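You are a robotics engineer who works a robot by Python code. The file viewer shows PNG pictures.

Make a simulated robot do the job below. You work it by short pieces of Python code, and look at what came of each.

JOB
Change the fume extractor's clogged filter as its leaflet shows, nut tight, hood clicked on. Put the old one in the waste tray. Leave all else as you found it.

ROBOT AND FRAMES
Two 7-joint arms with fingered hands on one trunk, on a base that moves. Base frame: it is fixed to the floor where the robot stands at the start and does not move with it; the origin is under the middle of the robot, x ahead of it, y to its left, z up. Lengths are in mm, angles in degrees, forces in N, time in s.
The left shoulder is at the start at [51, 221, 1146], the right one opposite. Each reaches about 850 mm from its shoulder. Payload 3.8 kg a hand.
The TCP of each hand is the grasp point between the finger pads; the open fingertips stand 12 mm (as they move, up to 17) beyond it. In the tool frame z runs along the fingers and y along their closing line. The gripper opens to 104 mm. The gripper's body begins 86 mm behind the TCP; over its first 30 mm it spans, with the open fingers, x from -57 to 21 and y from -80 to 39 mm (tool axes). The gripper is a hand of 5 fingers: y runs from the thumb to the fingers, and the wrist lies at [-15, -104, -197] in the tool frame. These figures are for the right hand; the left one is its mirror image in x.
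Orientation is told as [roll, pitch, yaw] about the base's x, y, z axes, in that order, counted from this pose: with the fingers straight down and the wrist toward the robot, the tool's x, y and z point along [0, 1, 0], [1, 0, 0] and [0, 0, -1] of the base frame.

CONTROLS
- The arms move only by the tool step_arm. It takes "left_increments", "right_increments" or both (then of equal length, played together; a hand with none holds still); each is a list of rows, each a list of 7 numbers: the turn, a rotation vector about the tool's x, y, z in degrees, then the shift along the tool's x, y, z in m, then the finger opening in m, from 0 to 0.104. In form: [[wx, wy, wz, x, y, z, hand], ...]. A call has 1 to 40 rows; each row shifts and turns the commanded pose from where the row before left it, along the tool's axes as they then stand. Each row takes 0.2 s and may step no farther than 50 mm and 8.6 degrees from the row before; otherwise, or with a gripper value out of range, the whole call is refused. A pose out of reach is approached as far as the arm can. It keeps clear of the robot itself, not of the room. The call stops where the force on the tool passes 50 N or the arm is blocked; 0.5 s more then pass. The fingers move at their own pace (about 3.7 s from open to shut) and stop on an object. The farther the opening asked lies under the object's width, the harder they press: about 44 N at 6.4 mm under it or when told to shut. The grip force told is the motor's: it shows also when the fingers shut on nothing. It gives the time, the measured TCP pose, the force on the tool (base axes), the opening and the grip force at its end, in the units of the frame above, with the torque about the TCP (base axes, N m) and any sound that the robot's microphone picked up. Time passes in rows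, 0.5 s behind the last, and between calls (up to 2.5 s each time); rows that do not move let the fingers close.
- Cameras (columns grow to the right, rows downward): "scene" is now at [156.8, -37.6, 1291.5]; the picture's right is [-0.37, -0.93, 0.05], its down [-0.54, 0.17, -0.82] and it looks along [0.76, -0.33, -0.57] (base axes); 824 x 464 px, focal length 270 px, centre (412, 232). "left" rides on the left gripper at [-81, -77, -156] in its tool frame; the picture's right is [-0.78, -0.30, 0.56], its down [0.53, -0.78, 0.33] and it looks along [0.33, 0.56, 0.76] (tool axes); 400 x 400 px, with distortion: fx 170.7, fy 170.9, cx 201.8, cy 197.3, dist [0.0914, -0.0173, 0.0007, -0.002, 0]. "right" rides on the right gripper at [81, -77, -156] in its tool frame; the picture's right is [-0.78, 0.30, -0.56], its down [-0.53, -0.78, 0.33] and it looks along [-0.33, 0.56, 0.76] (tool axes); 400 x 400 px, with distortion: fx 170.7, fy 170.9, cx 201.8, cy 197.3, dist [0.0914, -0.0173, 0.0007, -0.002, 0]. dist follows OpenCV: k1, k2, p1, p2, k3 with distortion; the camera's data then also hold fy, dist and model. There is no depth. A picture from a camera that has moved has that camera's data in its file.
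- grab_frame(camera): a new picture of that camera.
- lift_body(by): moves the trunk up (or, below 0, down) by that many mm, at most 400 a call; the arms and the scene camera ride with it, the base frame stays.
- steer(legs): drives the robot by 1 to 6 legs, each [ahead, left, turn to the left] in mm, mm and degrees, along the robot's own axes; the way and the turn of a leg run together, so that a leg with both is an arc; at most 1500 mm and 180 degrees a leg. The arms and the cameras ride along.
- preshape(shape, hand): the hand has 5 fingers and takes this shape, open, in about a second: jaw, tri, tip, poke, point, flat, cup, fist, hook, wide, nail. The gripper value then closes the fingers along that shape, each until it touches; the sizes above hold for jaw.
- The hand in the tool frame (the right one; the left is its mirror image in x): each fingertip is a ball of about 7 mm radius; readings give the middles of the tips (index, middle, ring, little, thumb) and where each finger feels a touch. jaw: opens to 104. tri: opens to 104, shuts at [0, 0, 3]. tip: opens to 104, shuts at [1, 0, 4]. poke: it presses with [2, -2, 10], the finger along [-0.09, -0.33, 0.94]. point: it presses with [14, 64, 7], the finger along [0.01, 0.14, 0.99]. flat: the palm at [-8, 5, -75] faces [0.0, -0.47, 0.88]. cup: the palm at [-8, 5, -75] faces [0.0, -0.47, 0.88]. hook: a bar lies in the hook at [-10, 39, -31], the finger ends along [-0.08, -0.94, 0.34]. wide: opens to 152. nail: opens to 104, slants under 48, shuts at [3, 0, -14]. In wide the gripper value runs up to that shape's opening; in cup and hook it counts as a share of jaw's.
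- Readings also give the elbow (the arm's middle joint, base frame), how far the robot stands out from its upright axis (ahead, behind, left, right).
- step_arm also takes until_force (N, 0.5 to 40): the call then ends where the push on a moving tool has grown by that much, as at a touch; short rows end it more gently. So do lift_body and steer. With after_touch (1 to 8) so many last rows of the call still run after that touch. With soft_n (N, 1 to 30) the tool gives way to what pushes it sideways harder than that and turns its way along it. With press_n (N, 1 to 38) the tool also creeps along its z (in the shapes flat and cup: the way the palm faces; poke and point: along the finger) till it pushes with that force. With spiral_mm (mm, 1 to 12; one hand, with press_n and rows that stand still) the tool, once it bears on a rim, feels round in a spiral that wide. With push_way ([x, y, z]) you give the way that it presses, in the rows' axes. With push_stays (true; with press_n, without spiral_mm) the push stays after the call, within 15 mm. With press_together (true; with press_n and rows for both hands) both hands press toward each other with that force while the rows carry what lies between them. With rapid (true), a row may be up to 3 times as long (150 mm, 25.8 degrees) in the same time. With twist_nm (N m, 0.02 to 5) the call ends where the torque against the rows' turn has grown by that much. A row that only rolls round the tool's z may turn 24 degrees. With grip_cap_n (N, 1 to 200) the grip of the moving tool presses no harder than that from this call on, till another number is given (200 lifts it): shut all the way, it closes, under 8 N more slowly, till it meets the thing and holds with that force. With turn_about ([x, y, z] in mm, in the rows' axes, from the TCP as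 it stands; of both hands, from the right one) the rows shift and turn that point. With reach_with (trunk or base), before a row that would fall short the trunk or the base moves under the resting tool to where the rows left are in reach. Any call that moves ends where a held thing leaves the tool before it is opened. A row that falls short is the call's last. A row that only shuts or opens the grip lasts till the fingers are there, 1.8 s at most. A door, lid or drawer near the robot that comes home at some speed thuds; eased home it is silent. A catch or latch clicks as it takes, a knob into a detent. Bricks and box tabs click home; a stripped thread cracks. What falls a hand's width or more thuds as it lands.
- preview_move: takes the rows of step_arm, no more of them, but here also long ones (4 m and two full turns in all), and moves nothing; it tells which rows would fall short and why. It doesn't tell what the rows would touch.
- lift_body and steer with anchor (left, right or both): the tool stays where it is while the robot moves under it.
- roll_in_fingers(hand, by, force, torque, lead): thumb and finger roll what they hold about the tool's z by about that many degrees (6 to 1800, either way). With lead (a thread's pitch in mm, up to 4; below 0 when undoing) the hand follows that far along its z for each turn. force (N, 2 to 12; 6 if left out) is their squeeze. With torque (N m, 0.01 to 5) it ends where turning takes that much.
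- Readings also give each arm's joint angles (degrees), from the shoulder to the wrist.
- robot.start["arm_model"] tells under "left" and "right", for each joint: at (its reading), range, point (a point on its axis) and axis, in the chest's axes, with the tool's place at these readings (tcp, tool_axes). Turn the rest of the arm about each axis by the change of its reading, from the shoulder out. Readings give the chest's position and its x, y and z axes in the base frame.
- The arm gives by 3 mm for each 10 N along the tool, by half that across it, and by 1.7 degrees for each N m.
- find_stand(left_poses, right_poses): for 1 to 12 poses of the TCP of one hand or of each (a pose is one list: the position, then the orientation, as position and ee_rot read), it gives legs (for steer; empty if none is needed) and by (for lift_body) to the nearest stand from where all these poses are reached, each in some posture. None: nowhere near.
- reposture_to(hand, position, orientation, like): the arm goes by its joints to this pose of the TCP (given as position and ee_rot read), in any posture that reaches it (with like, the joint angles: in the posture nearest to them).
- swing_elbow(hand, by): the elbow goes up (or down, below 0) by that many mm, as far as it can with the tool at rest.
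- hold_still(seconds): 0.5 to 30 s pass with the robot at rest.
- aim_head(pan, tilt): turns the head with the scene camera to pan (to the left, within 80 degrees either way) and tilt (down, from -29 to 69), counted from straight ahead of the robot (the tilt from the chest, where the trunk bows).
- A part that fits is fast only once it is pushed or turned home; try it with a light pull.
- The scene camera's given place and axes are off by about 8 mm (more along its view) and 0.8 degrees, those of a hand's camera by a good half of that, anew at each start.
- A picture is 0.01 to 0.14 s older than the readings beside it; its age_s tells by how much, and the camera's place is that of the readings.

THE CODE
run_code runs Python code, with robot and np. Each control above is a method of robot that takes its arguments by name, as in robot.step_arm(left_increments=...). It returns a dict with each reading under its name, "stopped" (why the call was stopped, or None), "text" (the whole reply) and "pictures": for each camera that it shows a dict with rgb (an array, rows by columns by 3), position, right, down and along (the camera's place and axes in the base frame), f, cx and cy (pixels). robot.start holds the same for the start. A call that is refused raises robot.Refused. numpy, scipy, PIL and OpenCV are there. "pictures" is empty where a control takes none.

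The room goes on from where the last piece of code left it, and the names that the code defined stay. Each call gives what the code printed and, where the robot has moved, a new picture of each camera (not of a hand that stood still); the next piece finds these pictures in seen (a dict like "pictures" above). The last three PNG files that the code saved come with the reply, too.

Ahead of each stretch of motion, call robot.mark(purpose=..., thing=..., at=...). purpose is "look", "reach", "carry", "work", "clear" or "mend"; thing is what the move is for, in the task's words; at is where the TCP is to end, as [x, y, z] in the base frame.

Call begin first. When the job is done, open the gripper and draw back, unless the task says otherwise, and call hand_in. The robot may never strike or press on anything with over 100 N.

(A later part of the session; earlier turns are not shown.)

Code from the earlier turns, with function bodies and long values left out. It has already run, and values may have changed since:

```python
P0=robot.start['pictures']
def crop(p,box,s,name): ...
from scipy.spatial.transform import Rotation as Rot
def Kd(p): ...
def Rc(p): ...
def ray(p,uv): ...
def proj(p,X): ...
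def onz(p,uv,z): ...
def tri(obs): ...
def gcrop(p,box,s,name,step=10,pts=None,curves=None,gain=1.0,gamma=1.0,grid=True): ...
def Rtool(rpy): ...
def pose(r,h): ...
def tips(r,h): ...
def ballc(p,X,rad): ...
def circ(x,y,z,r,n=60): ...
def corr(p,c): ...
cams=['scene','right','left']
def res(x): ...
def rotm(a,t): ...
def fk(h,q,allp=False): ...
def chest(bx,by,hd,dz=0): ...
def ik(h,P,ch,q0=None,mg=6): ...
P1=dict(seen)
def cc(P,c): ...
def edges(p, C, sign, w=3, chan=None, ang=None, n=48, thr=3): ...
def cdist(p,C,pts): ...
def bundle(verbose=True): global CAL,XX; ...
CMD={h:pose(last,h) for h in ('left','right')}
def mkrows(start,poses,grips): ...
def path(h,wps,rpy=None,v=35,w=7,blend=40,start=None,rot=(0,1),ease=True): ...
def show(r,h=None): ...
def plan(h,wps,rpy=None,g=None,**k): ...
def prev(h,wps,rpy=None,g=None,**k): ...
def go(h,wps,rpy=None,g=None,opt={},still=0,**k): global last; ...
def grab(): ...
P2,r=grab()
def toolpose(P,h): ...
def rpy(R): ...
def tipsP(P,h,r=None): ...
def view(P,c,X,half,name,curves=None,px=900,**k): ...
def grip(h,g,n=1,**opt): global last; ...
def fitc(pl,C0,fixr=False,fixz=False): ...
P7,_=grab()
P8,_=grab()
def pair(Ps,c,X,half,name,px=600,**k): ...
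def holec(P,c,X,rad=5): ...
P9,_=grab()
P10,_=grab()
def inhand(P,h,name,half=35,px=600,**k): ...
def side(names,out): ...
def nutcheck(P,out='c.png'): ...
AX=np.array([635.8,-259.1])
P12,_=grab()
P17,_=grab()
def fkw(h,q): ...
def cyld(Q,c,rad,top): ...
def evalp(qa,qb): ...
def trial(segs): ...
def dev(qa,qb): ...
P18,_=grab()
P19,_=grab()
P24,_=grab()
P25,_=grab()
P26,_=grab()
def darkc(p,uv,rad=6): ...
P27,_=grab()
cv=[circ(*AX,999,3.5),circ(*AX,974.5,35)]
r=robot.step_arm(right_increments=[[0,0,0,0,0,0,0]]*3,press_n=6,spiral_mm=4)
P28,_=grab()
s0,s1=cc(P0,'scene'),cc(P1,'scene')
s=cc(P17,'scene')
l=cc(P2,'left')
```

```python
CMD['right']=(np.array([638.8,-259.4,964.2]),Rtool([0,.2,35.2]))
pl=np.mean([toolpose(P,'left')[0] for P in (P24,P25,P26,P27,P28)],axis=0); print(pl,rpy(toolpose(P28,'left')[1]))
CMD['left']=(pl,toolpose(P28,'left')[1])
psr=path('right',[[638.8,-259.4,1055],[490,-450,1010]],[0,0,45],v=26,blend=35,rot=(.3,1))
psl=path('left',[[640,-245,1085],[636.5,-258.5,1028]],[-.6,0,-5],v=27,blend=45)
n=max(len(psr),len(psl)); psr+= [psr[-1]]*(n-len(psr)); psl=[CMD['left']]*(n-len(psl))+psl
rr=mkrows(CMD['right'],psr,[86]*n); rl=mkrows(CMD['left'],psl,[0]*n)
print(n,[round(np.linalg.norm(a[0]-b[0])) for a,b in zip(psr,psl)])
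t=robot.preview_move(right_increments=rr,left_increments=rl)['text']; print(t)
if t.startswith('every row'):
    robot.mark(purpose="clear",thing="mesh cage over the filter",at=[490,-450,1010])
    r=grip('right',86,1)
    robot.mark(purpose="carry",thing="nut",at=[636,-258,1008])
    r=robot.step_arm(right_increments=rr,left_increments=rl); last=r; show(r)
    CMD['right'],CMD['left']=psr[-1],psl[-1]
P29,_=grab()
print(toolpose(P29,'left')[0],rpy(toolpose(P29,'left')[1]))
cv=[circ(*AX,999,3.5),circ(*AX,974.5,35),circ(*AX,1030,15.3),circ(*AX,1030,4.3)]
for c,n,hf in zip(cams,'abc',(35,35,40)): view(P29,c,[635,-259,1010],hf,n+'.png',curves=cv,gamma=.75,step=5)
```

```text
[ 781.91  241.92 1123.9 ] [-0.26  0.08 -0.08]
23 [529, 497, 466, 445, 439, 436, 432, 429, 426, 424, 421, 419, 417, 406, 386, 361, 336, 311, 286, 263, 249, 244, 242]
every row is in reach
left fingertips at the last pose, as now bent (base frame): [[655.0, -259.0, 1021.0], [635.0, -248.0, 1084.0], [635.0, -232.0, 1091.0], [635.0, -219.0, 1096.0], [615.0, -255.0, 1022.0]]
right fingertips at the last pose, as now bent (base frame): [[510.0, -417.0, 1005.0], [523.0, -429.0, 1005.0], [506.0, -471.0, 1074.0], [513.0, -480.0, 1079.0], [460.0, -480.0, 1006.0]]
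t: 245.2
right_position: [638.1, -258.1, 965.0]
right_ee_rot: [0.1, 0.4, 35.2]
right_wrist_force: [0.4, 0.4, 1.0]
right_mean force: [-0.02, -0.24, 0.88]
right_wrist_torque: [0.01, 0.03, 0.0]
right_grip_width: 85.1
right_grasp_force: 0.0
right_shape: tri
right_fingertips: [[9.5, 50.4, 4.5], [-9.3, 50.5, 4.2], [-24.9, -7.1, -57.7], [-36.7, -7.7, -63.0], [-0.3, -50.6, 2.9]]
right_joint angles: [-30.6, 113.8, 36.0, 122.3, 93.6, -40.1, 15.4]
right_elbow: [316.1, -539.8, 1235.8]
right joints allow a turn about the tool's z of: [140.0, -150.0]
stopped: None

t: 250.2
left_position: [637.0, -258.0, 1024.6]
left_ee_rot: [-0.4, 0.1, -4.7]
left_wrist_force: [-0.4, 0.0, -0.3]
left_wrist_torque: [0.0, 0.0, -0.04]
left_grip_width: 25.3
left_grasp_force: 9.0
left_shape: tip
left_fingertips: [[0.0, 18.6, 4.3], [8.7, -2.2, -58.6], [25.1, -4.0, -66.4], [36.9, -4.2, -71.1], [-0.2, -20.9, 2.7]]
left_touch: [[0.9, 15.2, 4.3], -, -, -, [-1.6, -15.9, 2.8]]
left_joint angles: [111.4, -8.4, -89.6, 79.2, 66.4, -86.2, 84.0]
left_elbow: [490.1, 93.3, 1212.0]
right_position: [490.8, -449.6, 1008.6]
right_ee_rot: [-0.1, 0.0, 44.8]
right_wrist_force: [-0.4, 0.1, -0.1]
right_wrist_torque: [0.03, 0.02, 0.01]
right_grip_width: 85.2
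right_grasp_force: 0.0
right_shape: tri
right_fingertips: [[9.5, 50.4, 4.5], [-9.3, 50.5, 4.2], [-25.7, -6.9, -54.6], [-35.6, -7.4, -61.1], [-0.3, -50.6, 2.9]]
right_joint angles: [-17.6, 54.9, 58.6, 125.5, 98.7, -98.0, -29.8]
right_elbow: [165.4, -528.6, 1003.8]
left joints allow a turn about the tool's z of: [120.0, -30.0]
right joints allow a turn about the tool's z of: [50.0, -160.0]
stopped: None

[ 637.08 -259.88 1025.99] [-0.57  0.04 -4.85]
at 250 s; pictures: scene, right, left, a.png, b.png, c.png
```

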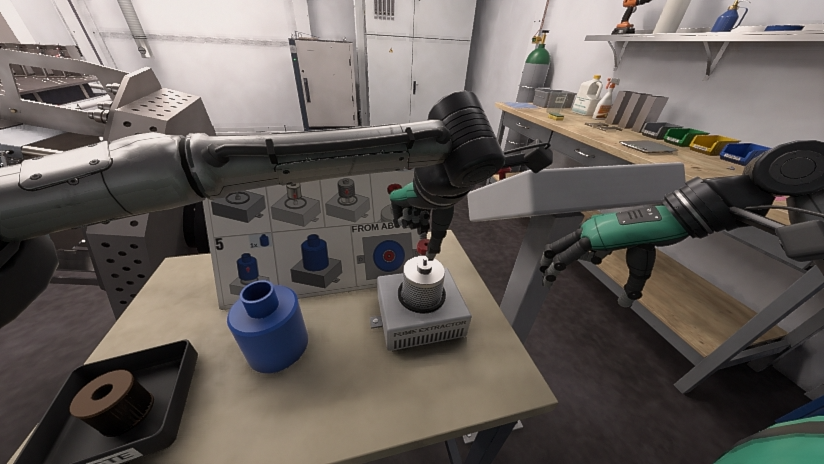

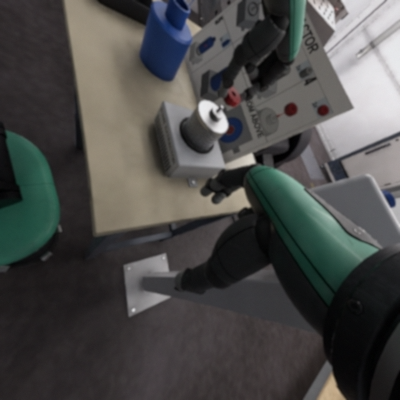

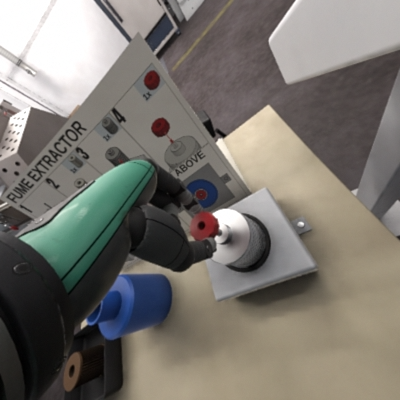

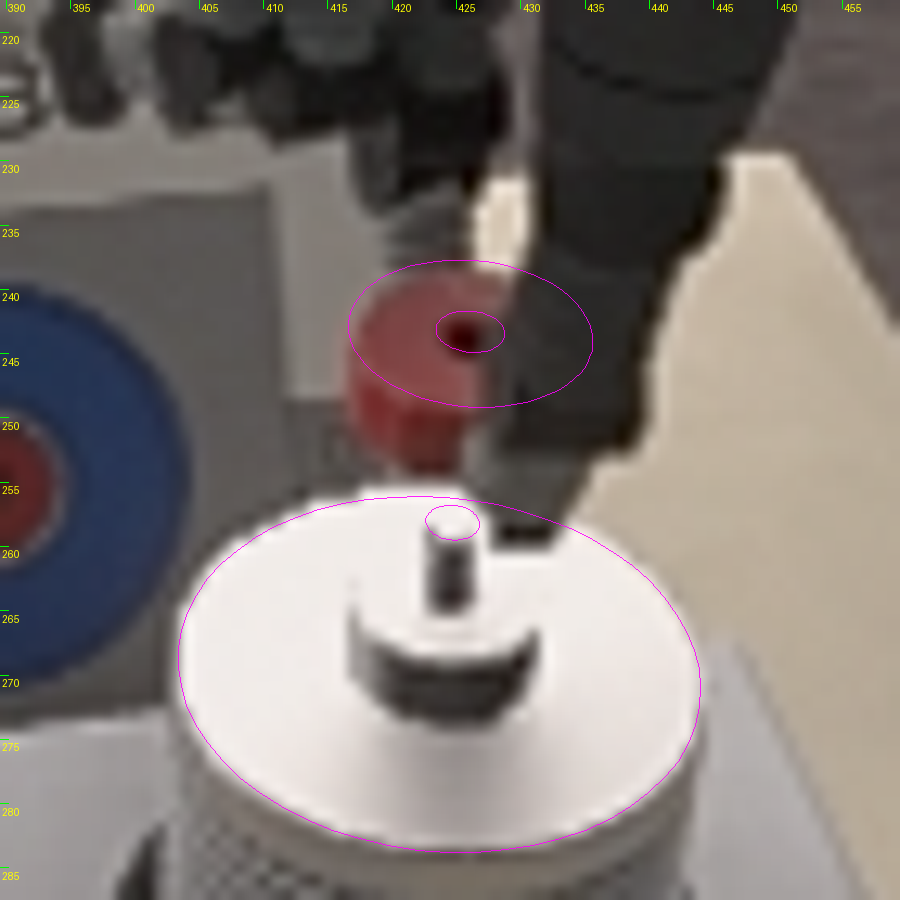

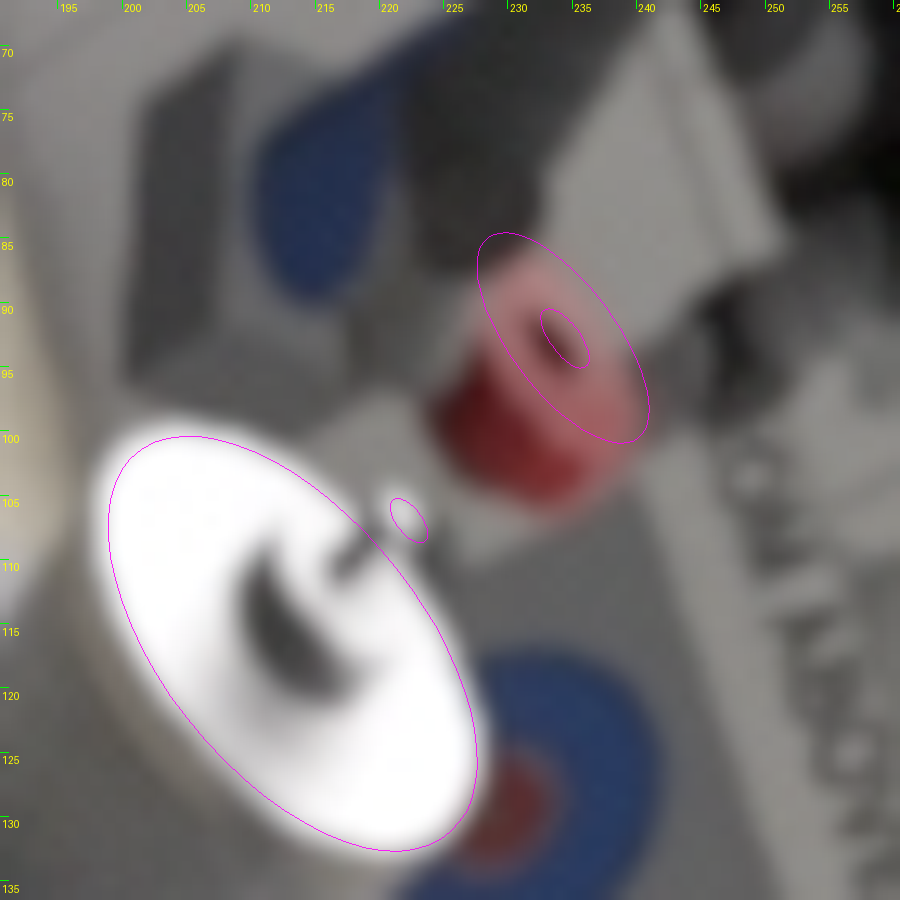

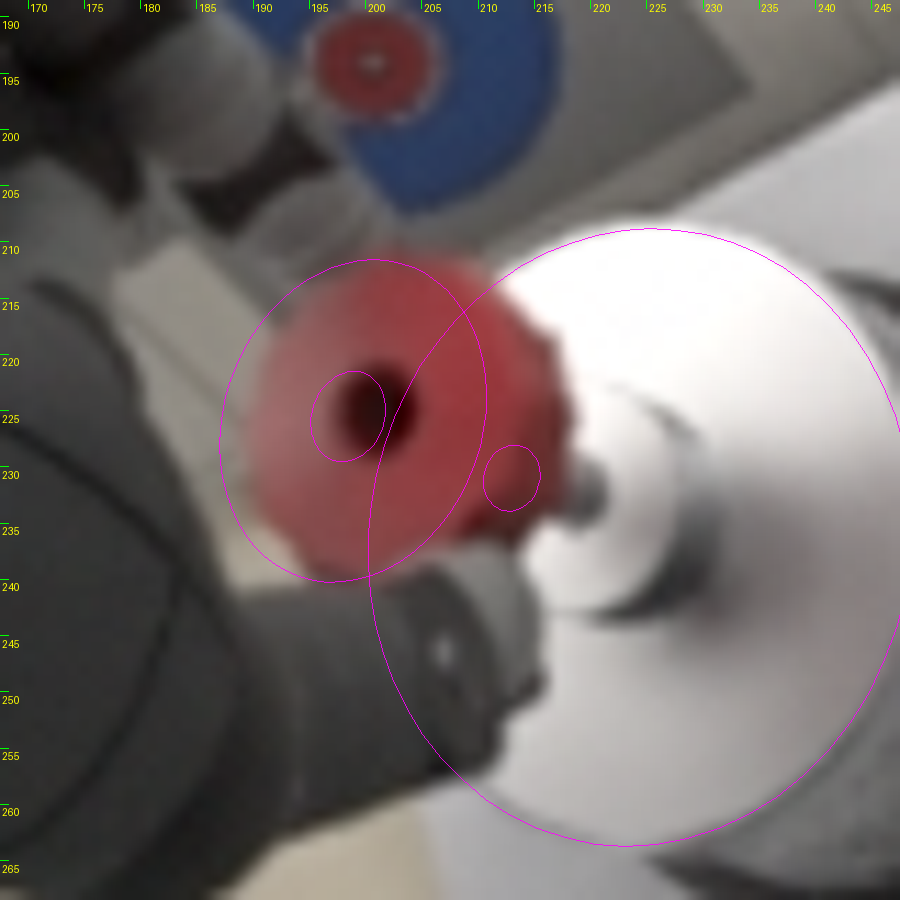

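```python
h=holec(P29,'left',[636,-260,1027],6); print(h)
N=tri([(cc(P29,'scene'),(426.2,243.8)),(cc(P29,'right'),(233.6,93.4)),(cc(P29,'left'),h)]); print(N)
C0=(635.8,-259.1,974.5,35)
for c,a in [('scene',(40,300)),('right',(60,380)),('left',(150,360))]:
    p=cc(P29,c); e=edges(p,C0,-1,w=3,chan=[0,.5,.5],ang=a,thr=12); print(c,len(e),fitc([(p,e)],C0,fixz=True))
for c,uv in [('scene',(426.2,243.8)),('right',(233.6,93.4)),('left',h)]: print(c,[onz(cc(P29,c),uv,z)[:2] for z in (1026,1027,1028,1029)])
for P,z in ((P7,1003),(P8,1005.5)):
    p=cc(P,'left'); e=edges(p,C0,-1,w=3,chan=[0,.5,.5],ang=(130,310) if P is P7 else (180,370),thr=12); print(fitc([(p,e)],C0,fixz=True),onz(p,holec(P,'left',[635.6,-259.2,1004],6),z),toolpose(P,'left')[0])
```

```text
(np.float64(201.10427283418267), np.float64(225.0486083888671))
(array([ 635.5, -259.9, 1028.4]), [0.7, 1.0, 1.4])
scene 48 (array([ 636.33, -259.07,  974.5 ,   35.39]), np.float64(0.18253780230572494))
right 48 (array([ 635.13, -258.51,  974.5 ,   36.32]), np.float64(0.1842746417539723))
left 43 (array([ 636.13, -259.84,  974.5 ,   35.22]), np.float64(0.1977153965233159))
scene [array([ 639.3 , -261.12]), array([ 638.09, -260.52]), array([ 636.89, -259.91]), array([ 635.69, -259.31])]
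right [array([ 640.11, -255.4 ]), array([ 638.2 , -256.79]), array([ 636.29, -258.18]), array([ 634.38, -259.57])]
left [array([ 636.57, -260.34]), array([ 635.99, -260.8 ]), array([ 635.42, -261.27]), array([ 634.85, -261.73])]
(array([ 634.41, -258.43,  974.5 ,   34.85]), np.float64(0.19754801627003077)) [ 634.27 -258.42 1003.  ] [ 635.33 -260.07 1001.22]
(array([ 635.71, -258.35,  974.5 ,   36.71]), np.float64(0.2617379823879832)) [ 636.66 -260.64 1005.5 ] [ 638.09 -257.93 1003.96]
at 250 s; pictures: none, as the robot has not moved
```

```python
p0=CMD['left'][0].copy(); print(p0)
ps=path('left',[p0+[0,1.0,-4]],v=5,ease=False); ps+=path('left',[p0+[0,1.0,-9]],v=5,start=ps[-1],ease=False); ps+=path('left',[p0+[0,1.0,-26]],v=1.3,start=ps[-1],ease=False)
r=robot.step_arm(left_increments=mkrows(CMD['left'],ps,[0]*len(ps)),until_force=2.5); last=r; show(r,'left')
CMD['left']=pose(r,'left') if r['stopped'] else ps[-1]
P30,_=grab()
print(toolpose(P30,'left')[0],rpy(toolpose(P30,'left')[1]),holec(P30,'left',toolpose(P30,'left')[0],6))
cv=[circ(*AX,974.5,35),circ(*AX,1007.5,15.3),circ(*AX,1007.5,4.3)]
for c,n,hf in zip(cams,'abc',(30,30,35)): view(P30,c,[635,-259,1000],hf,n+'.png',curves=cv,gamma=.75,step=5,px=700)
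```

```text
[ 636.5 -258.5 1028. ]
t: 252.8
left_position: [636.2, -257.0, 1010.3]
left_ee_rot: [-0.4, 0.0, -4.7]
left_wrist_force: [0.5, 0.1, 0.6]
left_wrist_torque: [0.0, -0.01, -0.01]
left_grip_width: 25.3
left_grasp_force: 9.0
left_shape: tip
left_fingertips: [[0.4, 20.0, 3.6], [8.7, -2.2, -58.6], [25.1, -4.0, -66.4], [36.9, -4.2, -71.1], [-0.4, -21.1, 2.8]]
left_touch: [[0.3, 15.9, 3.4], -, -, -, [-1.6, -16.4, 3.4]]
left_joint angles: [111.0, -7.9, -91.6, 80.5, 66.3, -84.6, 85.5]
left_elbow: [491.4, 95.0, 1210.6]
left joints allow a turn about the tool's z of: [130.0, -30.0]
stopped in row 10 (left hand): the force on the tool changed by as much as was asked; the commanded pose now lies on the row's line, as far along as the tool got
stopped: stopped in row 10 (left hand): the force on the tool changed by as much as was asked; the commanded pose now lies on the row's line, as far along as the tool got

[ 636.31 -258.54 1011.53] [-0.54 -0.04 -4.93] (np.float64(200.93666186832334), np.float64(224.76778543829076))
at 253 s; pictures: scene, left, a.png, b.png, c.png
```

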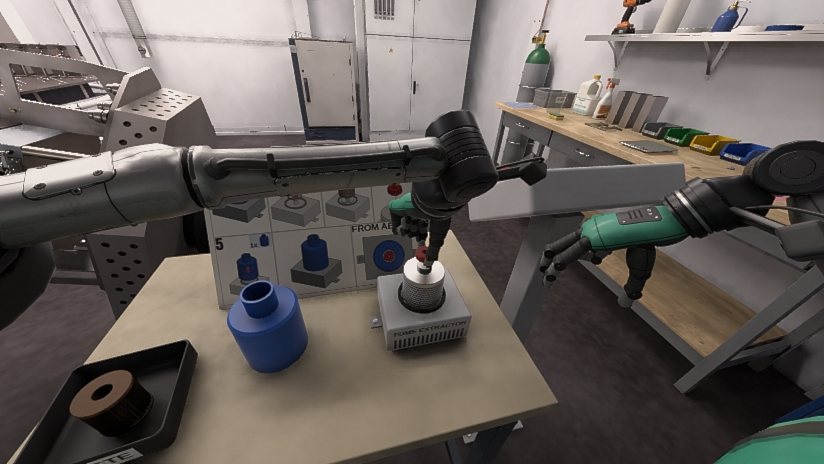

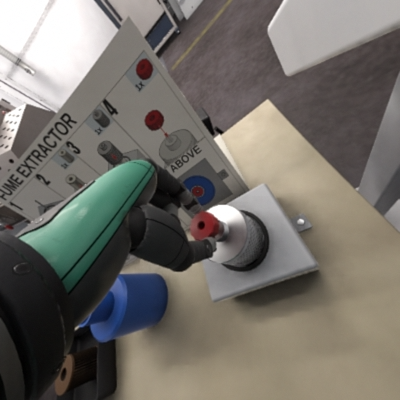

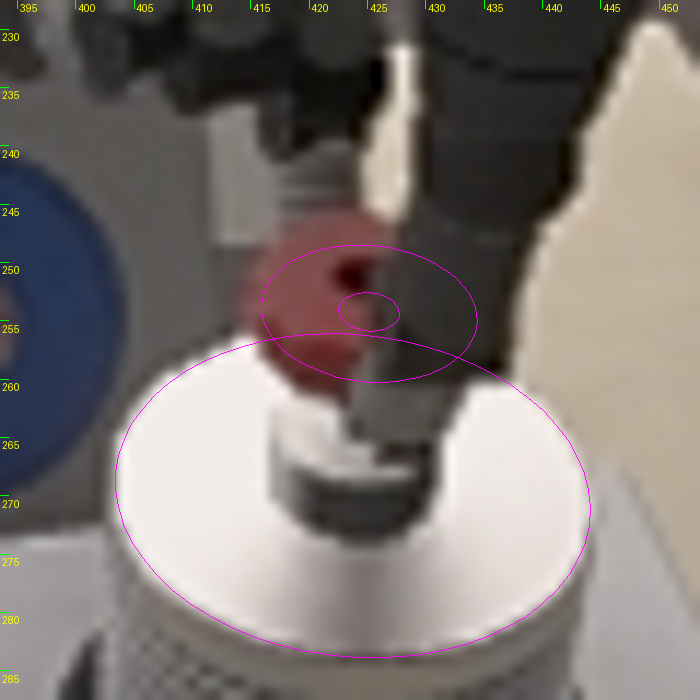

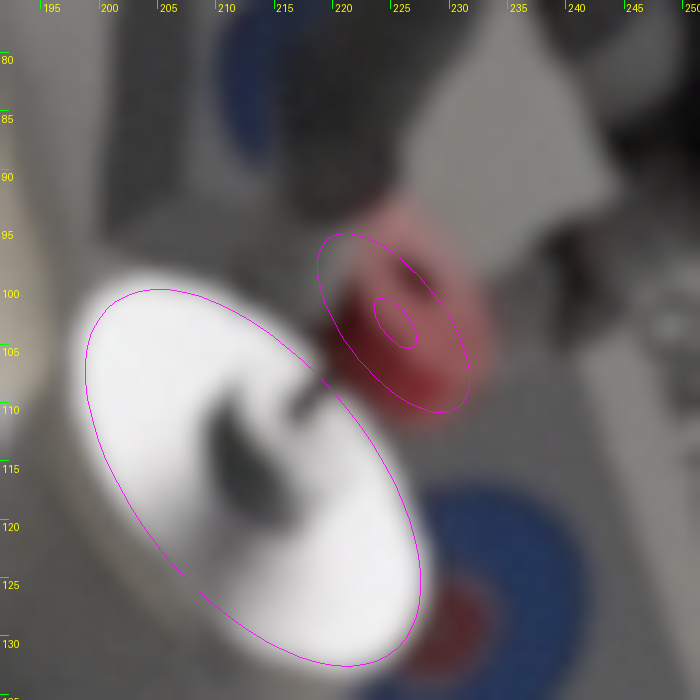

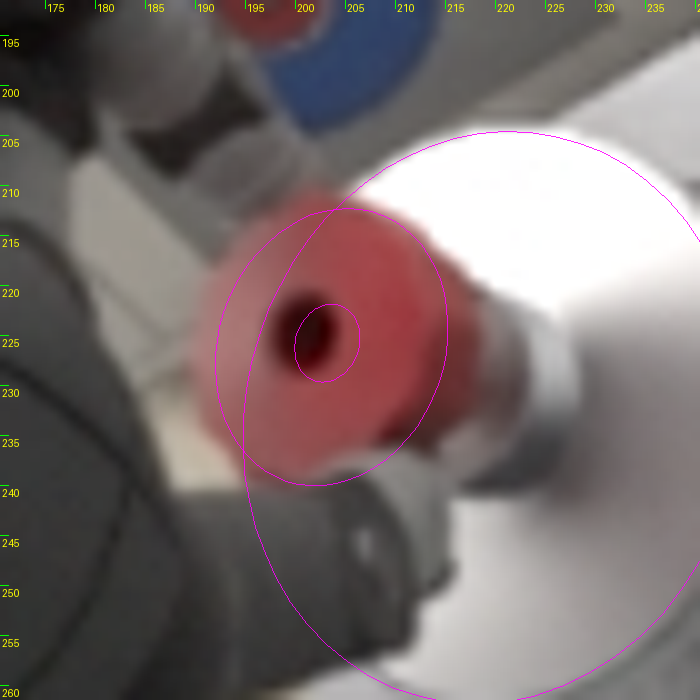

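```python
def relcam(P,c,ang):
    p=cc(P,c); C0=(*AX,974.5,35.2); e=edges(p,C0,-1,w=3,chan=[0,.5,.5],ang=ang,thr=12); x,_=fitc([(p,e)],C0,fixz=True)
    q=dict(p); q['position']=p['position']+np.r_[AX-x[:2],0]; return q
for P,hs,hr in ((P29,(426.2,243.8),(233.6,93.4)),(P30,(424.6,251.4),(226.7,99.3))):
    q=[relcam(P,c,a) for c,a in [('scene',(70,200)),('right',(150,330)),('left',(150,360))]]
    hl=holec(P,'left',toolpose(P,'left')[0],6)
    print(tri([(q[0],hs),(q[1],hr),(q[2],hl)]),tri([(q[1],hr),(q[2],hl)]),tri([(q[0],hs),(q[2],hl)]))
q=[relcam(P9,c,a) for c,a in [('scene',(70,200)),('left',(170,360))]]
print('at come-off',tri([(q[0],holec(P9,'scene',[635.6,-259.2,1012],3.2)),(q[1],holec(P9,'left',toolpose(P9,'left')[0],6))]))
q=[relcam(P7,c,a) for c,a in [('scene',(120,280)),('left',(130,310))]]
print('tight',tri([(q[0],holec(P7,'scene',[635.6,-259.2,1003],3.2)),(q[1],holec(P7,'left',toolpose(P7,'left')[0],6))]))
```

```text
(array([ 635.4, -260. , 1028.7]), [0.5, 0.5, 0.9]) (array([ 633.8, -261.3, 1030.1]), [0.2, 0.2]) (array([ 635.8, -260. , 1027.9]), [0.6, 0.6])
(array([ 635.1, -258. , 1013.7]), [0.3, 0.7, 0.9]) (array([ 634.2, -258.8, 1014.6]), [0.7, 0.7]) (array([ 635.9, -258.3, 1012.8]), [0.3, 0.3])
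at come-off (array([ 636.4, -260.1, 1012. ]), [0.0, 0.0])
tight (array([ 636.7, -259.2, 1001.6]), [0.0, 0.0])
at 253 s; pictures: none, as the robot has not moved
```

```python
robot.mark(purpose="work",thing="nut",at=[637,-259,1005])
R=CMD['left'][1]; d=R.T@np.array([0.8,-1.2,0])/1000
rows=[[0,0,0,float(d[0]/3),float(d[1]/3),0,0]]*3+[[0,0,0,0,0,0,0]]*5
r=robot.step_arm(left_increments=rows,press_n=2.5,grip_cap_n=12); last=r; show(r,'left')
CMD['left']=pose(r,'left')
P31,_=grab()
print(toolpose(P31,'left')[0],rpy(toolpose(P31,'left')[1]),holec(P31,'left',toolpose(P31,'left')[0],6))
def tri3(P,out='a.png',X=[635,-259,1000],hfs=(30,30,35),px=520):
    for c,hf in zip(cams,hfs): view(P,c,X,hf,'/tmp/%s.bmp'%c,curves=cv,gamma=.75,step=10,px=px)
    side(['/tmp/%s.bmp'%c for c in cams],out)
tri3(P31)
```

```text
t: 254.6
left_position: [637.2, -257.4, 1003.3]
left_ee_rot: [-0.4, -0.1, -4.8]
left_wrist_force: [-1.1, 1.6, 1.7]
left_mean force: [-0.54, 0.18, -0.14]
left_wrist_torque: [0.0, -0.04, 0.0]
left_grip_width: 25.1
left_grasp_force: 12.2
left_shape: tip
left_fingertips: [[0.4, 19.3, 3.7], [8.7, -2.2, -58.6], [25.1, -4.0, -66.4], [36.9, -4.2, -71.1], [-0.3, -19.8, 3.1]]
left_touch: [[1.6, 15.3, 3.6], -, -, -, [-1.0, -15.2, 2.5]]
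left_joint angles: [110.3, -8.1, -92.2, 80.3, 65.6, -84.1, 85.8]
left_elbow: [493.4, 93.5, 1202.3]
left joints allow a turn about the tool's z of: [120.0, -30.0]
stopped: None

[ 638.42 -259.04 1003.11] [-0.61 -0.16 -4.92] (np.float64(200.47065552133745), np.float64(224.9178178618566))
at 255 s; pictures: scene, left, a.png
```

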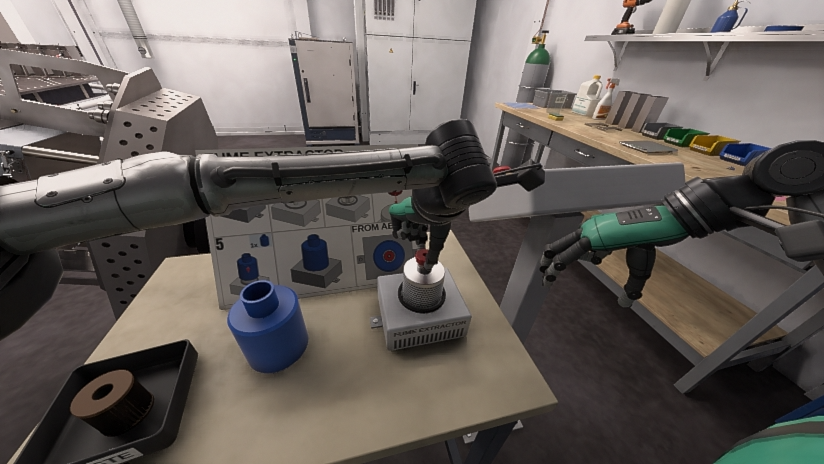

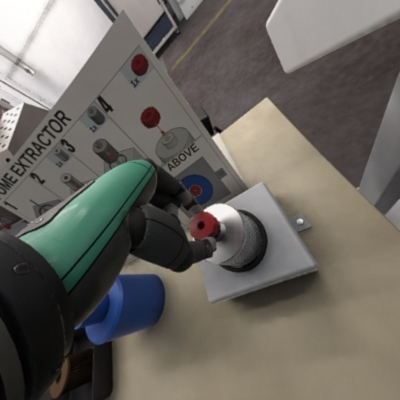

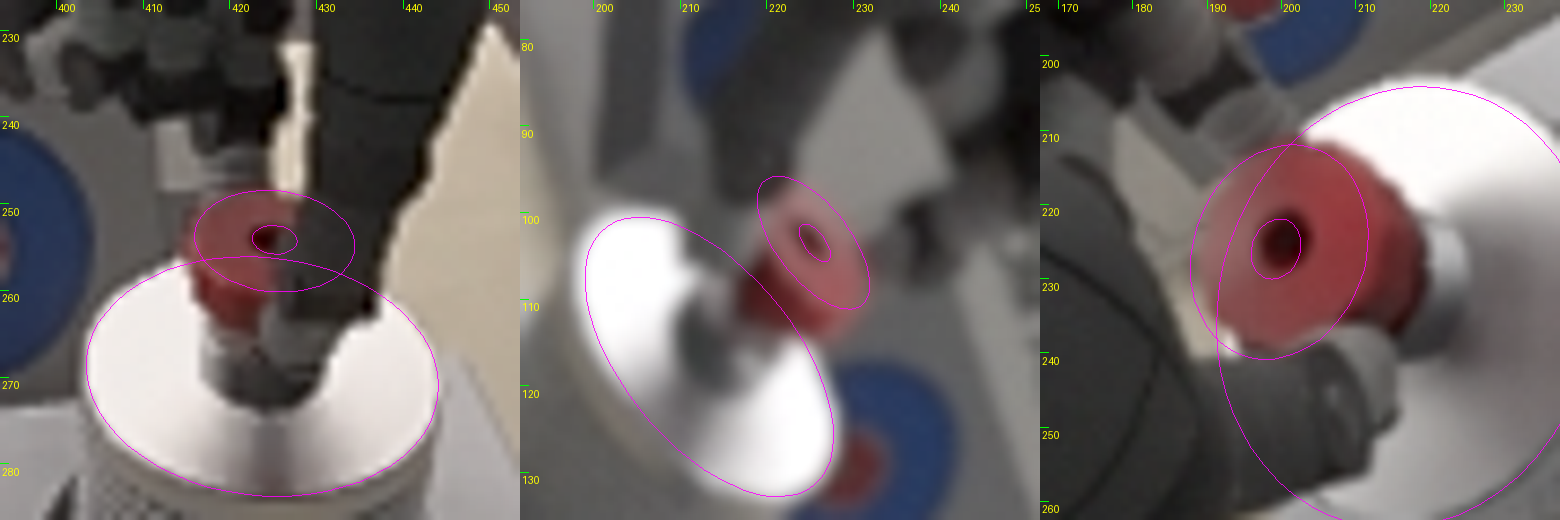

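```python
r=robot.step_arm(left_increments=[[0,0,13,0,0,0,0]]*8,press_n=2.5,twist_nm=0.15); last=r; show(r,'left')
P32,_=grab()
print(toolpose(P32,'left')[0],rpy(toolpose(P32,'left')[1]),holec(P32,'left',toolpose(P32,'left')[0],6))
tri3(P32)
```

```text
t: 256.8
left_position: [637.1, -257.7, 1002.9]
left_ee_rot: [-0.2, -0.7, -108.8]
left_wrist_force: [0.8, 0.5, 1.5]
left_wrist_torque: [-0.01, 0.01, -0.01]
left_grip_width: 25.6
left_grasp_force: 11.8
left_shape: tip
left_fingertips: [[-0.3, 19.2, 4.6], [8.7, -2.2, -58.6], [25.1, -4.0, -66.4], [36.9, -4.2, -71.1], [1.3, -20.2, 2.8]]
left_touch: [[1.1, 16.0, 4.1], -, -, -, [0.0, -14.6, 3.1]]
left_joint angles: [93.9, -6.6, -72.0, 56.0, 104.1, -77.4, -48.6]
left_elbow: [499.0, 102.9, 1133.9]
left joints allow a turn about the tool's z of: [20.0, -140.0]
stopped: None

[ 635.04 -258.15 1003.45] [  -0.39   -0.91 -108.95] (np.float64(200.03471642068135), np.float64(225.81620718462824))
at 257 s; pictures: scene, left, a.png
```

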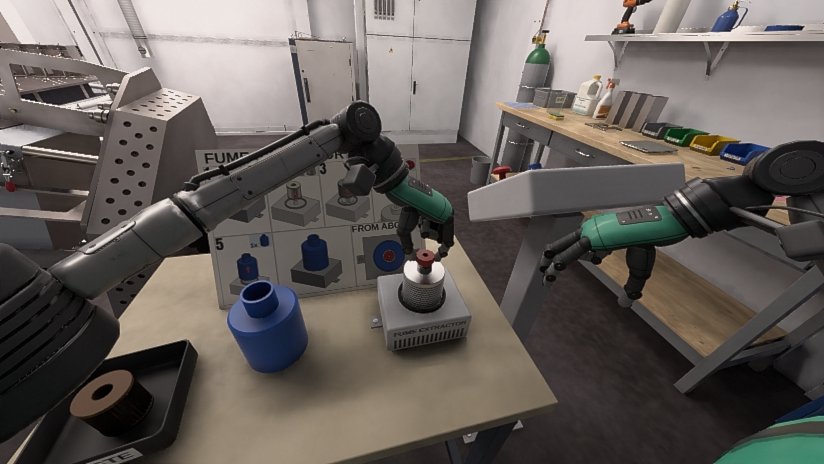

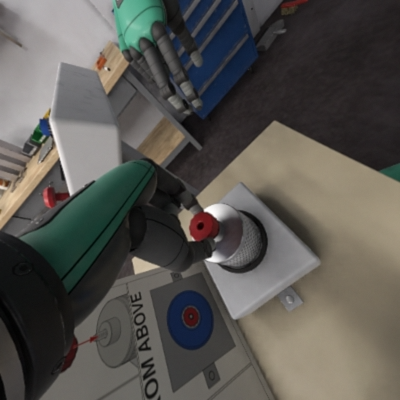

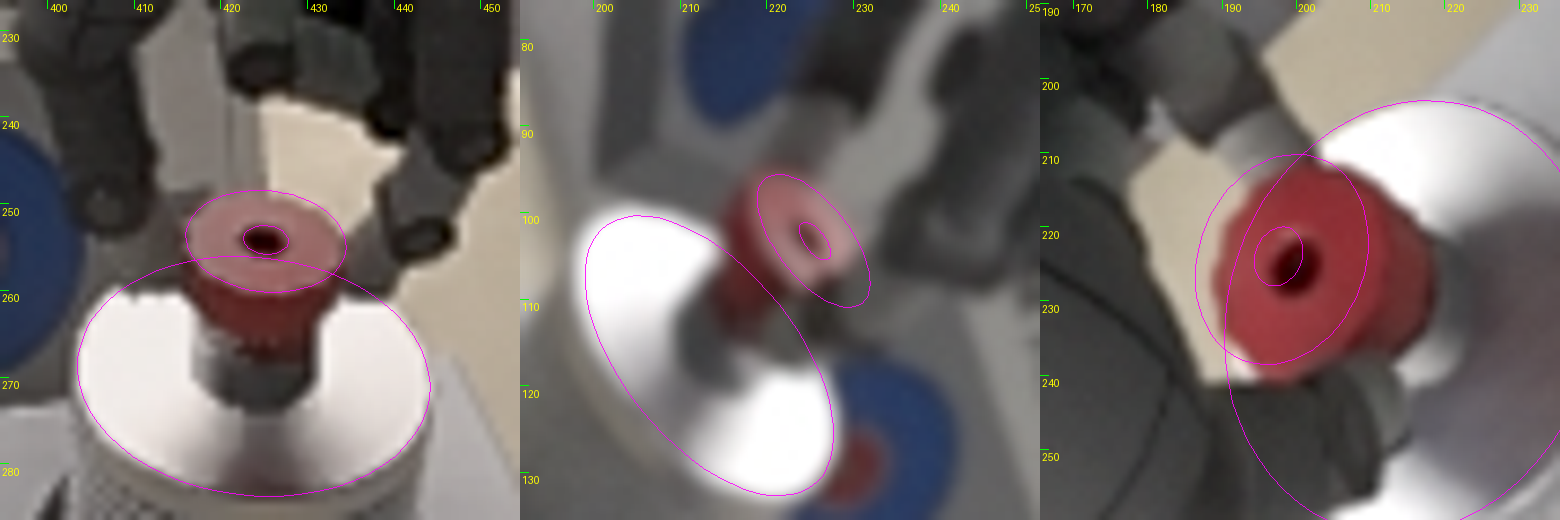

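```python
turned=104
def brief(r,h='left'):
    print('   t',r['t'],r[h+'_position'],r[h+'_ee_rot'],'F',r[h+'_wrist_force'],'T',r[h+'_wrist_torque'],'w',r[h+'_grip_width'],'g',r[h+'_grasp_force'],r.get(h+'_touch'),r.get('heard'),r['stopped'])
def regrip(zt,yaw_to=0,cap=12):
    global last
    r=robot.step_arm(left_increments=[[0,0,0,0,0,0,.038]]); brief(r)
    back=yaw_to-r['left_ee_rot'][2]; n=int(np.ceil(abs(back)/23))
    dz=float(np.clip(r['left_position'][2]-zt,-1.5,1.5))/1000
    rows=[[0,0,-back/n,0,0,dz/n,.038]]*n
    try: r=robot.step_arm(left_increments=rows)
    except robot.Refused as ex:
        print('refused',ex); r=robot.step_arm(left_increments=[[0,0,-back/n,0,0,0,.038]]*n)
    brief(r)
    r=robot.step_arm(left_increments=[[0,0,0,0,0,0,0]],grip_cap_n=cap); brief(r); last=r; return r
def stroke(deg=112,n=7,tw=.12):
    global last,turned
    y0=last['left_ee_rot'][2]
    try: r=robot.step_arm(left_increments=[[0,0,deg/n,0,0,deg/360*.0015/n,0]]*n,twist_nm=tw)
    except robot.Refused as ex:
        print('refused',ex); r=robot.step_arm(left_increments=[[0,0,deg/n,0,0,0,0]]*n,twist_nm=tw)
    last=r; turned+=y0-r['left_ee_rot'][2]; brief(r); print('turned',turned); return r
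for k in range(3):
    r=regrip(1004.8-turned/360*1.5)
    if r['left_grasp_force']<6 or r['left_grip_width']<20: break
    r=stroke()
    if r['stopped']: break
P33,_=grab(); tri3(P33)
for P in (P32,P33): print(onz(cc(P,'scene'),holec(P,'scene',[635.6,-259.2,1006],3.2),1006),holec(P,'scene',[635.6,-259.2,1006],3.2))
```

```text
t 258.3 [637.2, -259.8, 1000.7] [0.0, -0.4, -108.7] F [-0.3, 0.3, 0.1] T [0.02, 0.02, 0.03] w 38.7 g 0.0 None None None
   t 260.1 [637.4, -257.7, 1003.0] [-0.5, -0.1, -0.2] F [0.2, -0.2, 0.3] T [-0.03, 0.02, -0.02] w 38.8 g 0.1 None None None
   t 261.6 [637.0, -258.1, 1002.7] [-0.4, 0.0, -0.2] F [1.0, 0.8, -0.1] T [0.0, 0.02, 0.01] w 26.2 g 11.9 [[-1.1, 14.8, 3.3], None, None, None, [0.4, -15.5, 3.0]] None None
   t 264.4 [636.3, -257.3, 1001.3] [-0.2, -0.7, -112.2] F [-0.5, -1.6, 0.3] T [0.02, 0.05, 0.05] w 26.8 g 11.8 [[-1.0, 15.1, 3.9], None, None, None, [0.7, -14.9, 3.7]] None None
turned 216.0
   t 266.0 [637.7, -256.6, 1002.1] [-0.2, -0.7, -112.2] F [0.5, -0.2, 0.5] T [0.02, 0.0, -0.01] w 38.0 g 0.0 None None None
   t 267.6 [638.1, -257.1, 1004.6] [-0.5, 0.0, -0.1] F [0.2, 0.6, 0.5] T [-0.01, 0.02, -0.01] w 38.3 g 0.0 None None None
   t 268.9 [637.1, -257.2, 1003.3] [-0.4, 0.3, -0.2] F [0.5, -1.2, 0.7] T [0.0, 0.01, -0.04] w 28.6 g 8.2 [[0.8, 15.1, 3.8], None, None, None, [-1.4, -16.6, 3.0]] None None
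   t 270.9 [636.9, -257.5, 1003.1] [0.3, -0.7, -112.1] F [0.4, -3.4, 1.5] T [-0.02, 0.03, 0.05] w 25.9 g 11.5 [[-0.3, 14.8, 3.7], None, None, None, [-1.2, -15.9, 3.1]] None None
turned 327.9
   t 272.4 [636.7, -257.9, 1001.8] [0.2, -0.5, -111.9] F [0.3, -0.5, 0.6] T [-0.03, 0.02, -0.04] w 37.2 g 0.1 None None None
   t 274.0 [637.9, -257.3, 1004.4] [-0.4, -0.2, -0.2] F [0.0, 0.5, 0.3] T [0.01, -0.01, 0.0] w 37.3 g 0.0 None None None
   t 275.4 [637.8, -257.3, 1004.1] [-0.3, -0.1, -0.2] F [0.2, 0.4, 0.4] T [0.02, -0.03, 0.02] w 22.1 g 11.8 [[-0.6, 14.4, 4.3], None, None, None, [1.5, -15.9, 3.5]] None None
   t 277.3 [637.9, -258.5, 1003.4] [-0.1, -0.6, -112.1] F [1.7, -2.7, -0.6] T [-0.04, 0.03, 0.06] w 23.7 g 12.0 [[-1.1, 15.8, 3.8], None, None, None, [1.0, -14.6, 2.3]] None None
turned 439.79999999999995
[ 637.08 -259.15 1006.  ] (np.float64(424.85340421181763), np.float64(254.40400736045797))
[ 636.18 -258.57 1006.  ] (np.float64(424.67708114908794), np.float64(255.26001258125396))
at 277 s; pictures: scene, left, a.png
```

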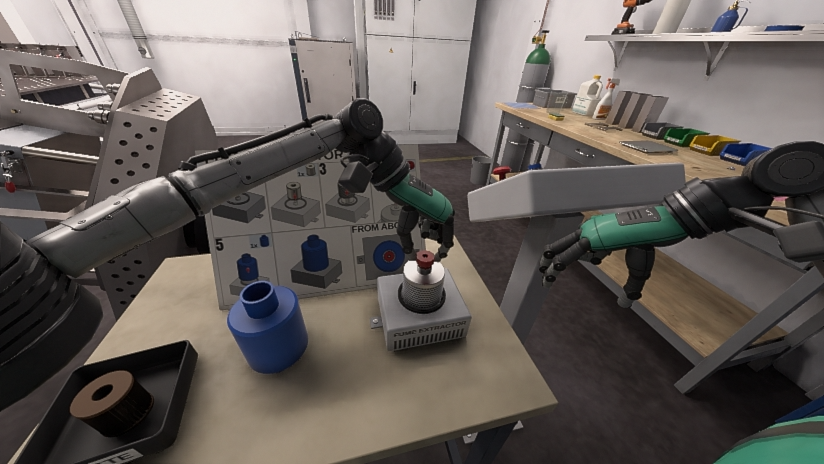

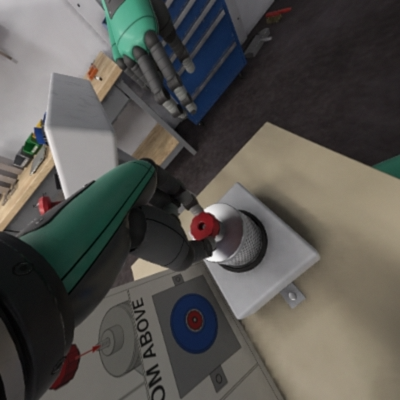

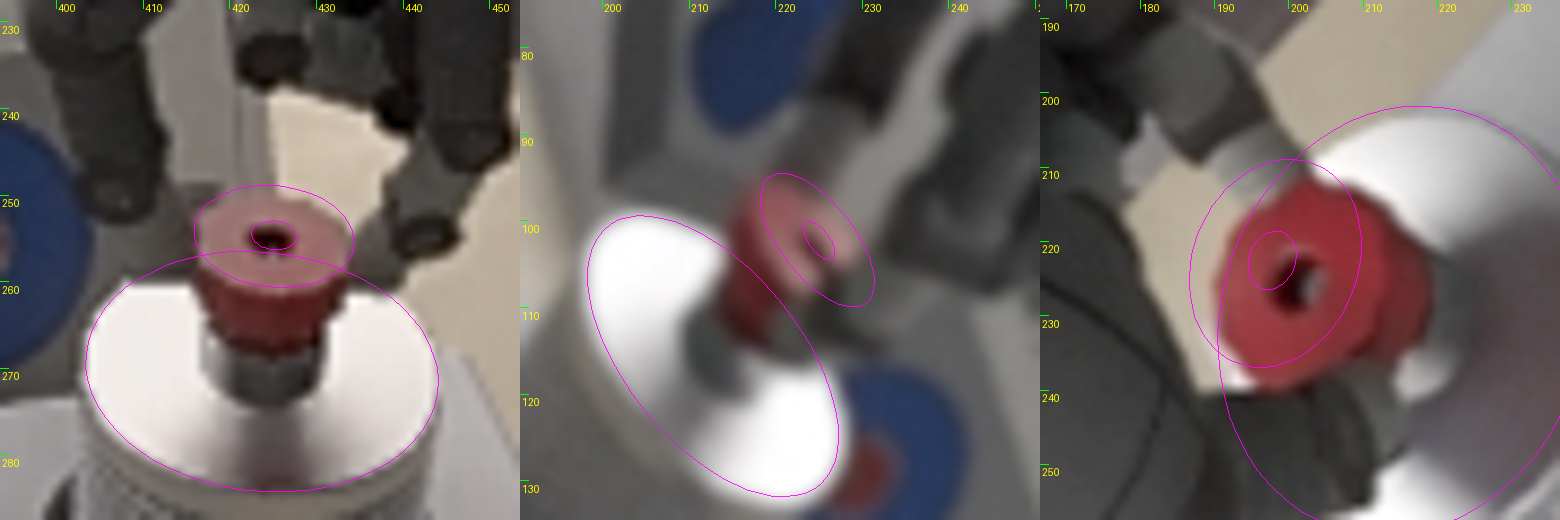

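```python
def regrip(zt,yaw_to=0,cap=12,dxy=(0,0)):
    global last
    r=robot.step_arm(left_increments=[[0,0,0,0,0,0,.038]]); brief(r)
    s=pose(r,'left'); back=yaw_to-r['left_ee_rot'][2]; n=int(np.ceil(abs(back)/23))
    d=np.array([dxy[0],dxy[1],-float(np.clip(r['left_position'][2]-zt,-1,1))*.7])
    ps=[(s[0]+d*(i+1)/n,s[1]@Rot.from_euler('z',-back*(i+1)/n,degrees=True).as_matrix()) for i in range(n)]
    rows=mkrows(s,ps,[38]*n)
    for w in rows: w[0]=w[1]=0
    r=robot.step_arm(left_increments=rows); brief(r)
    r=robot.step_arm(left_increments=[[0,0,0,0,0,0,0]],grip_cap_n=cap); brief(r); last=r; return r
for k in range(7):
    r=regrip(1003.8-turned/360*1.5,dxy=(-1,-1.3) if k==0 else (0,0))
    if r['left_grasp_force']<5 or r['left_grip_width']<19: break
    r=stroke(n=7 if turned<650 else 12,tw=.12)
    p=robot.grab_frame(camera='scene')['pictures']; print('hole px',holec(p,'scene',[635.6,-259.2,1005],3.2))
    if r['stopped'] or abs(r['left_wrist_torque'][2])>.14: break
P34,_=grab(); cv=[circ(*AX,974.5,35),circ(*AX,1003,15.3),circ(*AX,1003,4.3)]; tri3(P34)
```

```text
t 278.9 [637.8, -258.2, 1003.3] [-0.1, -0.5, -112.0] F [0.2, -0.2, -0.7] T [0.02, 0.02, 0.0] w 37.1 g 0.1 None None None
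   t 281.0 [635.0, -259.7, 1002.2] [-0.4, 0.0, -0.3] F [-0.4, -0.9, 0.0] T [-0.03, -0.04, -0.01] w 36.7 g 0.0 None None None
   t 283.1 [636.3, -259.2, 1002.1] [-0.3, 0.0, -0.4] F [2.2, -0.1, -2.3] T [0.0, 0.01, -0.01] w 26.3 g 12.3 [[0.1, 16.8, 4.7], None, None, None, [-0.3, -15.1, 3.4]] None None
   t 285.0 [635.8, -258.0, 1001.9] [0.2, -0.8, -112.0] F [-0.6, 1.2, -2.7] T [-0.05, -0.01, 0.04] w 25.1 g 12.3 [[0.0, 13.8, 4.3], None, None, None, [-1.4, -15.9, 2.3]] None None
turned 551.4
hole px (np.float64(424.95393060184284), np.float64(254.9637326014507))
   t 287.2 [637.4, -259.8, 1001.9] [0.1, -0.6, -112.1] F [0.5, -0.5, 0.1] T [-0.01, -0.03, 0.01] w 37.1 g 0.0 None None None
   t 288.8 [636.5, -258.1, 1003.5] [-0.5, -0.2, -0.2] F [0.3, -0.2, 0.0] T [0.03, -0.01, -0.03] w 37.0 g 0.0 None None None
   t 290.8 [636.7, -258.0, 1003.0] [-0.2, -0.1, -0.1] F [1.6, 0.7, -0.4] T [0.02, -0.01, -0.01] w 23.9 g 12.2 [[-1.6, 15.6, 4.1], None, None, None, [1.7, -14.8, 2.7]] None None
   t 292.7 [636.4, -259.0, 1001.2] [-0.1, -1.0, -112.3] F [2.4, 0.8, 0.6] T [0.02, -0.01, 0.01] w 24.4 g 11.7 [[-1.3, 14.4, 3.9], None, None, None, [-0.3, -16.8, 2.9]] None None
turned 663.6
hole px (np.float64(425.10781187724194), np.float64(254.87504982064564))
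   t 294.9 [636.6, -258.2, 1002.0] [-0.2, -0.7, -111.8] F [0.3, 0.3, 0.3] T [-0.04, 0.03, 0.02] w 37.2 g 0.0 None None None
   t 297.1 [634.8, -259.0, 999.9] [-0.1, -0.1, -0.5] F [0.3, -0.6, 0.2] T [-0.03, -0.03, -0.03] w 37.2 g 0.0 None None None
   t 298.7 [636.7, -260.2, 1000.3] [-0.1, -0.1, -0.4] F [0.7, 0.7, 0.3] T [0.01, -0.02, 0.01] w 23.4 g 11.8 [[0.0, 15.3, 4.3], None, None, None, [-1.4, -14.5, 2.8]] None None
   t 301.6 [636.2, -260.1, 1000.1] [0.1, -0.4, -112.4] F [0.6, 2.7, 0.9] T [0.02, -0.01, 0.03] w 23.4 g 11.8 [[0.4, 13.7, 3.8], None, None, None, [-0.9, -16.4, 3.2]] None None
turned 775.6
hole px (np.float64(424.9665052461663), np.float64(254.9035512510089))
   t 303.7 [636.6, -260.2, 1000.8] [0.1, -0.3, -112.1] F [-0.2, -0.7, 0.4] T [0.01, -0.01, 0.01] w 36.6 g 0.2 None None None
   t 306.1 [636.3, -259.9, 1000.6] [-0.3, -0.3, -0.2] F [0.0, -0.1, -0.3] T [0.01, 0.03, -0.03] w 36.6 g 0.1 None None None
   t 308.2 [636.6, -259.4, 1000.8] [-0.3, -0.2, -0.3] F [1.0, -1.8, 0.3] T [0.02, 0.0, -0.01] w 26.2 g 8.9 [[0.1, 17.0, 4.3], None, None, None, [1.7, -14.8, 2.6]] None None
   t 311.1 [633.9, -257.3, 1000.5] [-0.1, -0.3, -112.0] F [-2.0, 1.4, 0.0] T [-0.01, -0.01, 0.02] w 26.2 g 11.8 [[1.4, 16.0, 3.7], None, None, None, [2.0, -15.7, 2.9]] None None
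turned 887.3000000000001
hole px (np.float64(425.0651289009498), np.float64(254.47489823609226))
   t 312.7 [634.4, -258.3, 1000.4] [-0.2, -0.3, -111.9] F [-0.6, 0.6, 0.2] T [0.0, 0.0, 0.0] w 36.6 g 0.0 None None None
   t 314.3 [635.7, -259.0, 1002.4] [-0.6, 0.2, 0.1] F [0.4, 0.4, 0.1] T [-0.02, -0.04, -0.02] w 37.1 g 0.1 None None None
   t 315.8 [635.9, -258.7, 1001.9] [-0.3, 0.3, 0.1] F [1.7, 0.5, 0.8] T [-0.02, -0.05, 0.0] w 24.2 g 11.9 [[-0.5, 14.8, 4.9], None, None, None, [0.9, -12.8, 2.6]] None None
   t 318.8 [635.9, -258.8, 1001.5] [-0.1, -0.8, -112.3] F [2.4, 0.0, 0.1] T [0.04, -0.04, 0.05] w 23.8 g 11.9 [[0.6, 14.3, 4.4], None, None, None, [-0.1, -15.0, 3.2]] None None
turned 999.7
hole px (np.float64(424.85187601957585), np.float64(255.72691680261013))
   t 320.3 [635.6, -259.3, 1001.5] [-0.2, -0.6, -112.1] F [-0.5, -0.5, -0.4] T [-0.01, -0.01, 0.0] w 37.4 g 0.1 None None None
   t 322.0 [635.4, -258.1, 1000.4] [-0.8, -0.1, 0.1] F [0.3, 0.0, -0.1] T [0.02, 0.0, -0.02] w 37.4 g 0.2 None None None
   t 323.4 [636.5, -258.7, 1000.4] [-0.6, 0.0, 0.0] F [0.9, -2.0, 0.0] T [0.02, -0.04, -0.01] w 26.7 g 11.8 [[1.9, 16.2, 3.6], None, None, None, [1.3, -16.5, 2.9]] None None
   t 326.3 [636.5, -259.3, 1001.5] [0.0, -0.8, -111.9] F [-2.6, 1.0, 0.7] T [0.06, -0.01, 0.09] w 24.8 g 12.4 [[1.7, 15.8, 4.2], None, None, None, [-1.3, -15.7, 2.7]] None None
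turned 1111.6000000000001
hole px (np.float64(424.6677215189873), np.float64(256.19725738396625))
   t 327.9 [636.3, -259.6, 1001.6] [-0.1, -0.6, -111.8] F [0.3, 0.3, 0.4] T [-0.02, 0.02, -0.02] w 37.8 g 0.1 None None None
   t 329.5 [637.1, -258.8, 1000.7] [-0.3, 0.0, -0.2] F [1.7, -0.2, -0.2] T [-0.01, 0.01, 0.0] w 37.8 g 0.1 None None None
   t 331.1 [636.8, -258.4, 1000.8] [-0.3, 0.0, -0.1] F [2.8, -0.7, -0.1] T [-0.06, 0.0, 0.04] w 22.6 g 12.2 [[0.2, 14.3, 3.7], None, None, None, [-0.8, -14.8, 2.3]] None None
   t 332.9 [637.1, -258.5, 1000.6] [0.1, -0.3, -48.1] F [3.5, 1.5, 0.2] T [-0.01, -0.06, 0.17] w 24.1 g 12.1 [[-0.8, 14.2, 2.9], None, None, None, [-0.6, -15.6, 2.5]] None stopped in row 6 (left hand): the torque grew by the amount asked; the commanded pose is now the measured one
turned 1159.6000000000001
hole px (np.float64(425.0), np.float64(256.0))
at 333 s; pictures: scene, left, a.png
```

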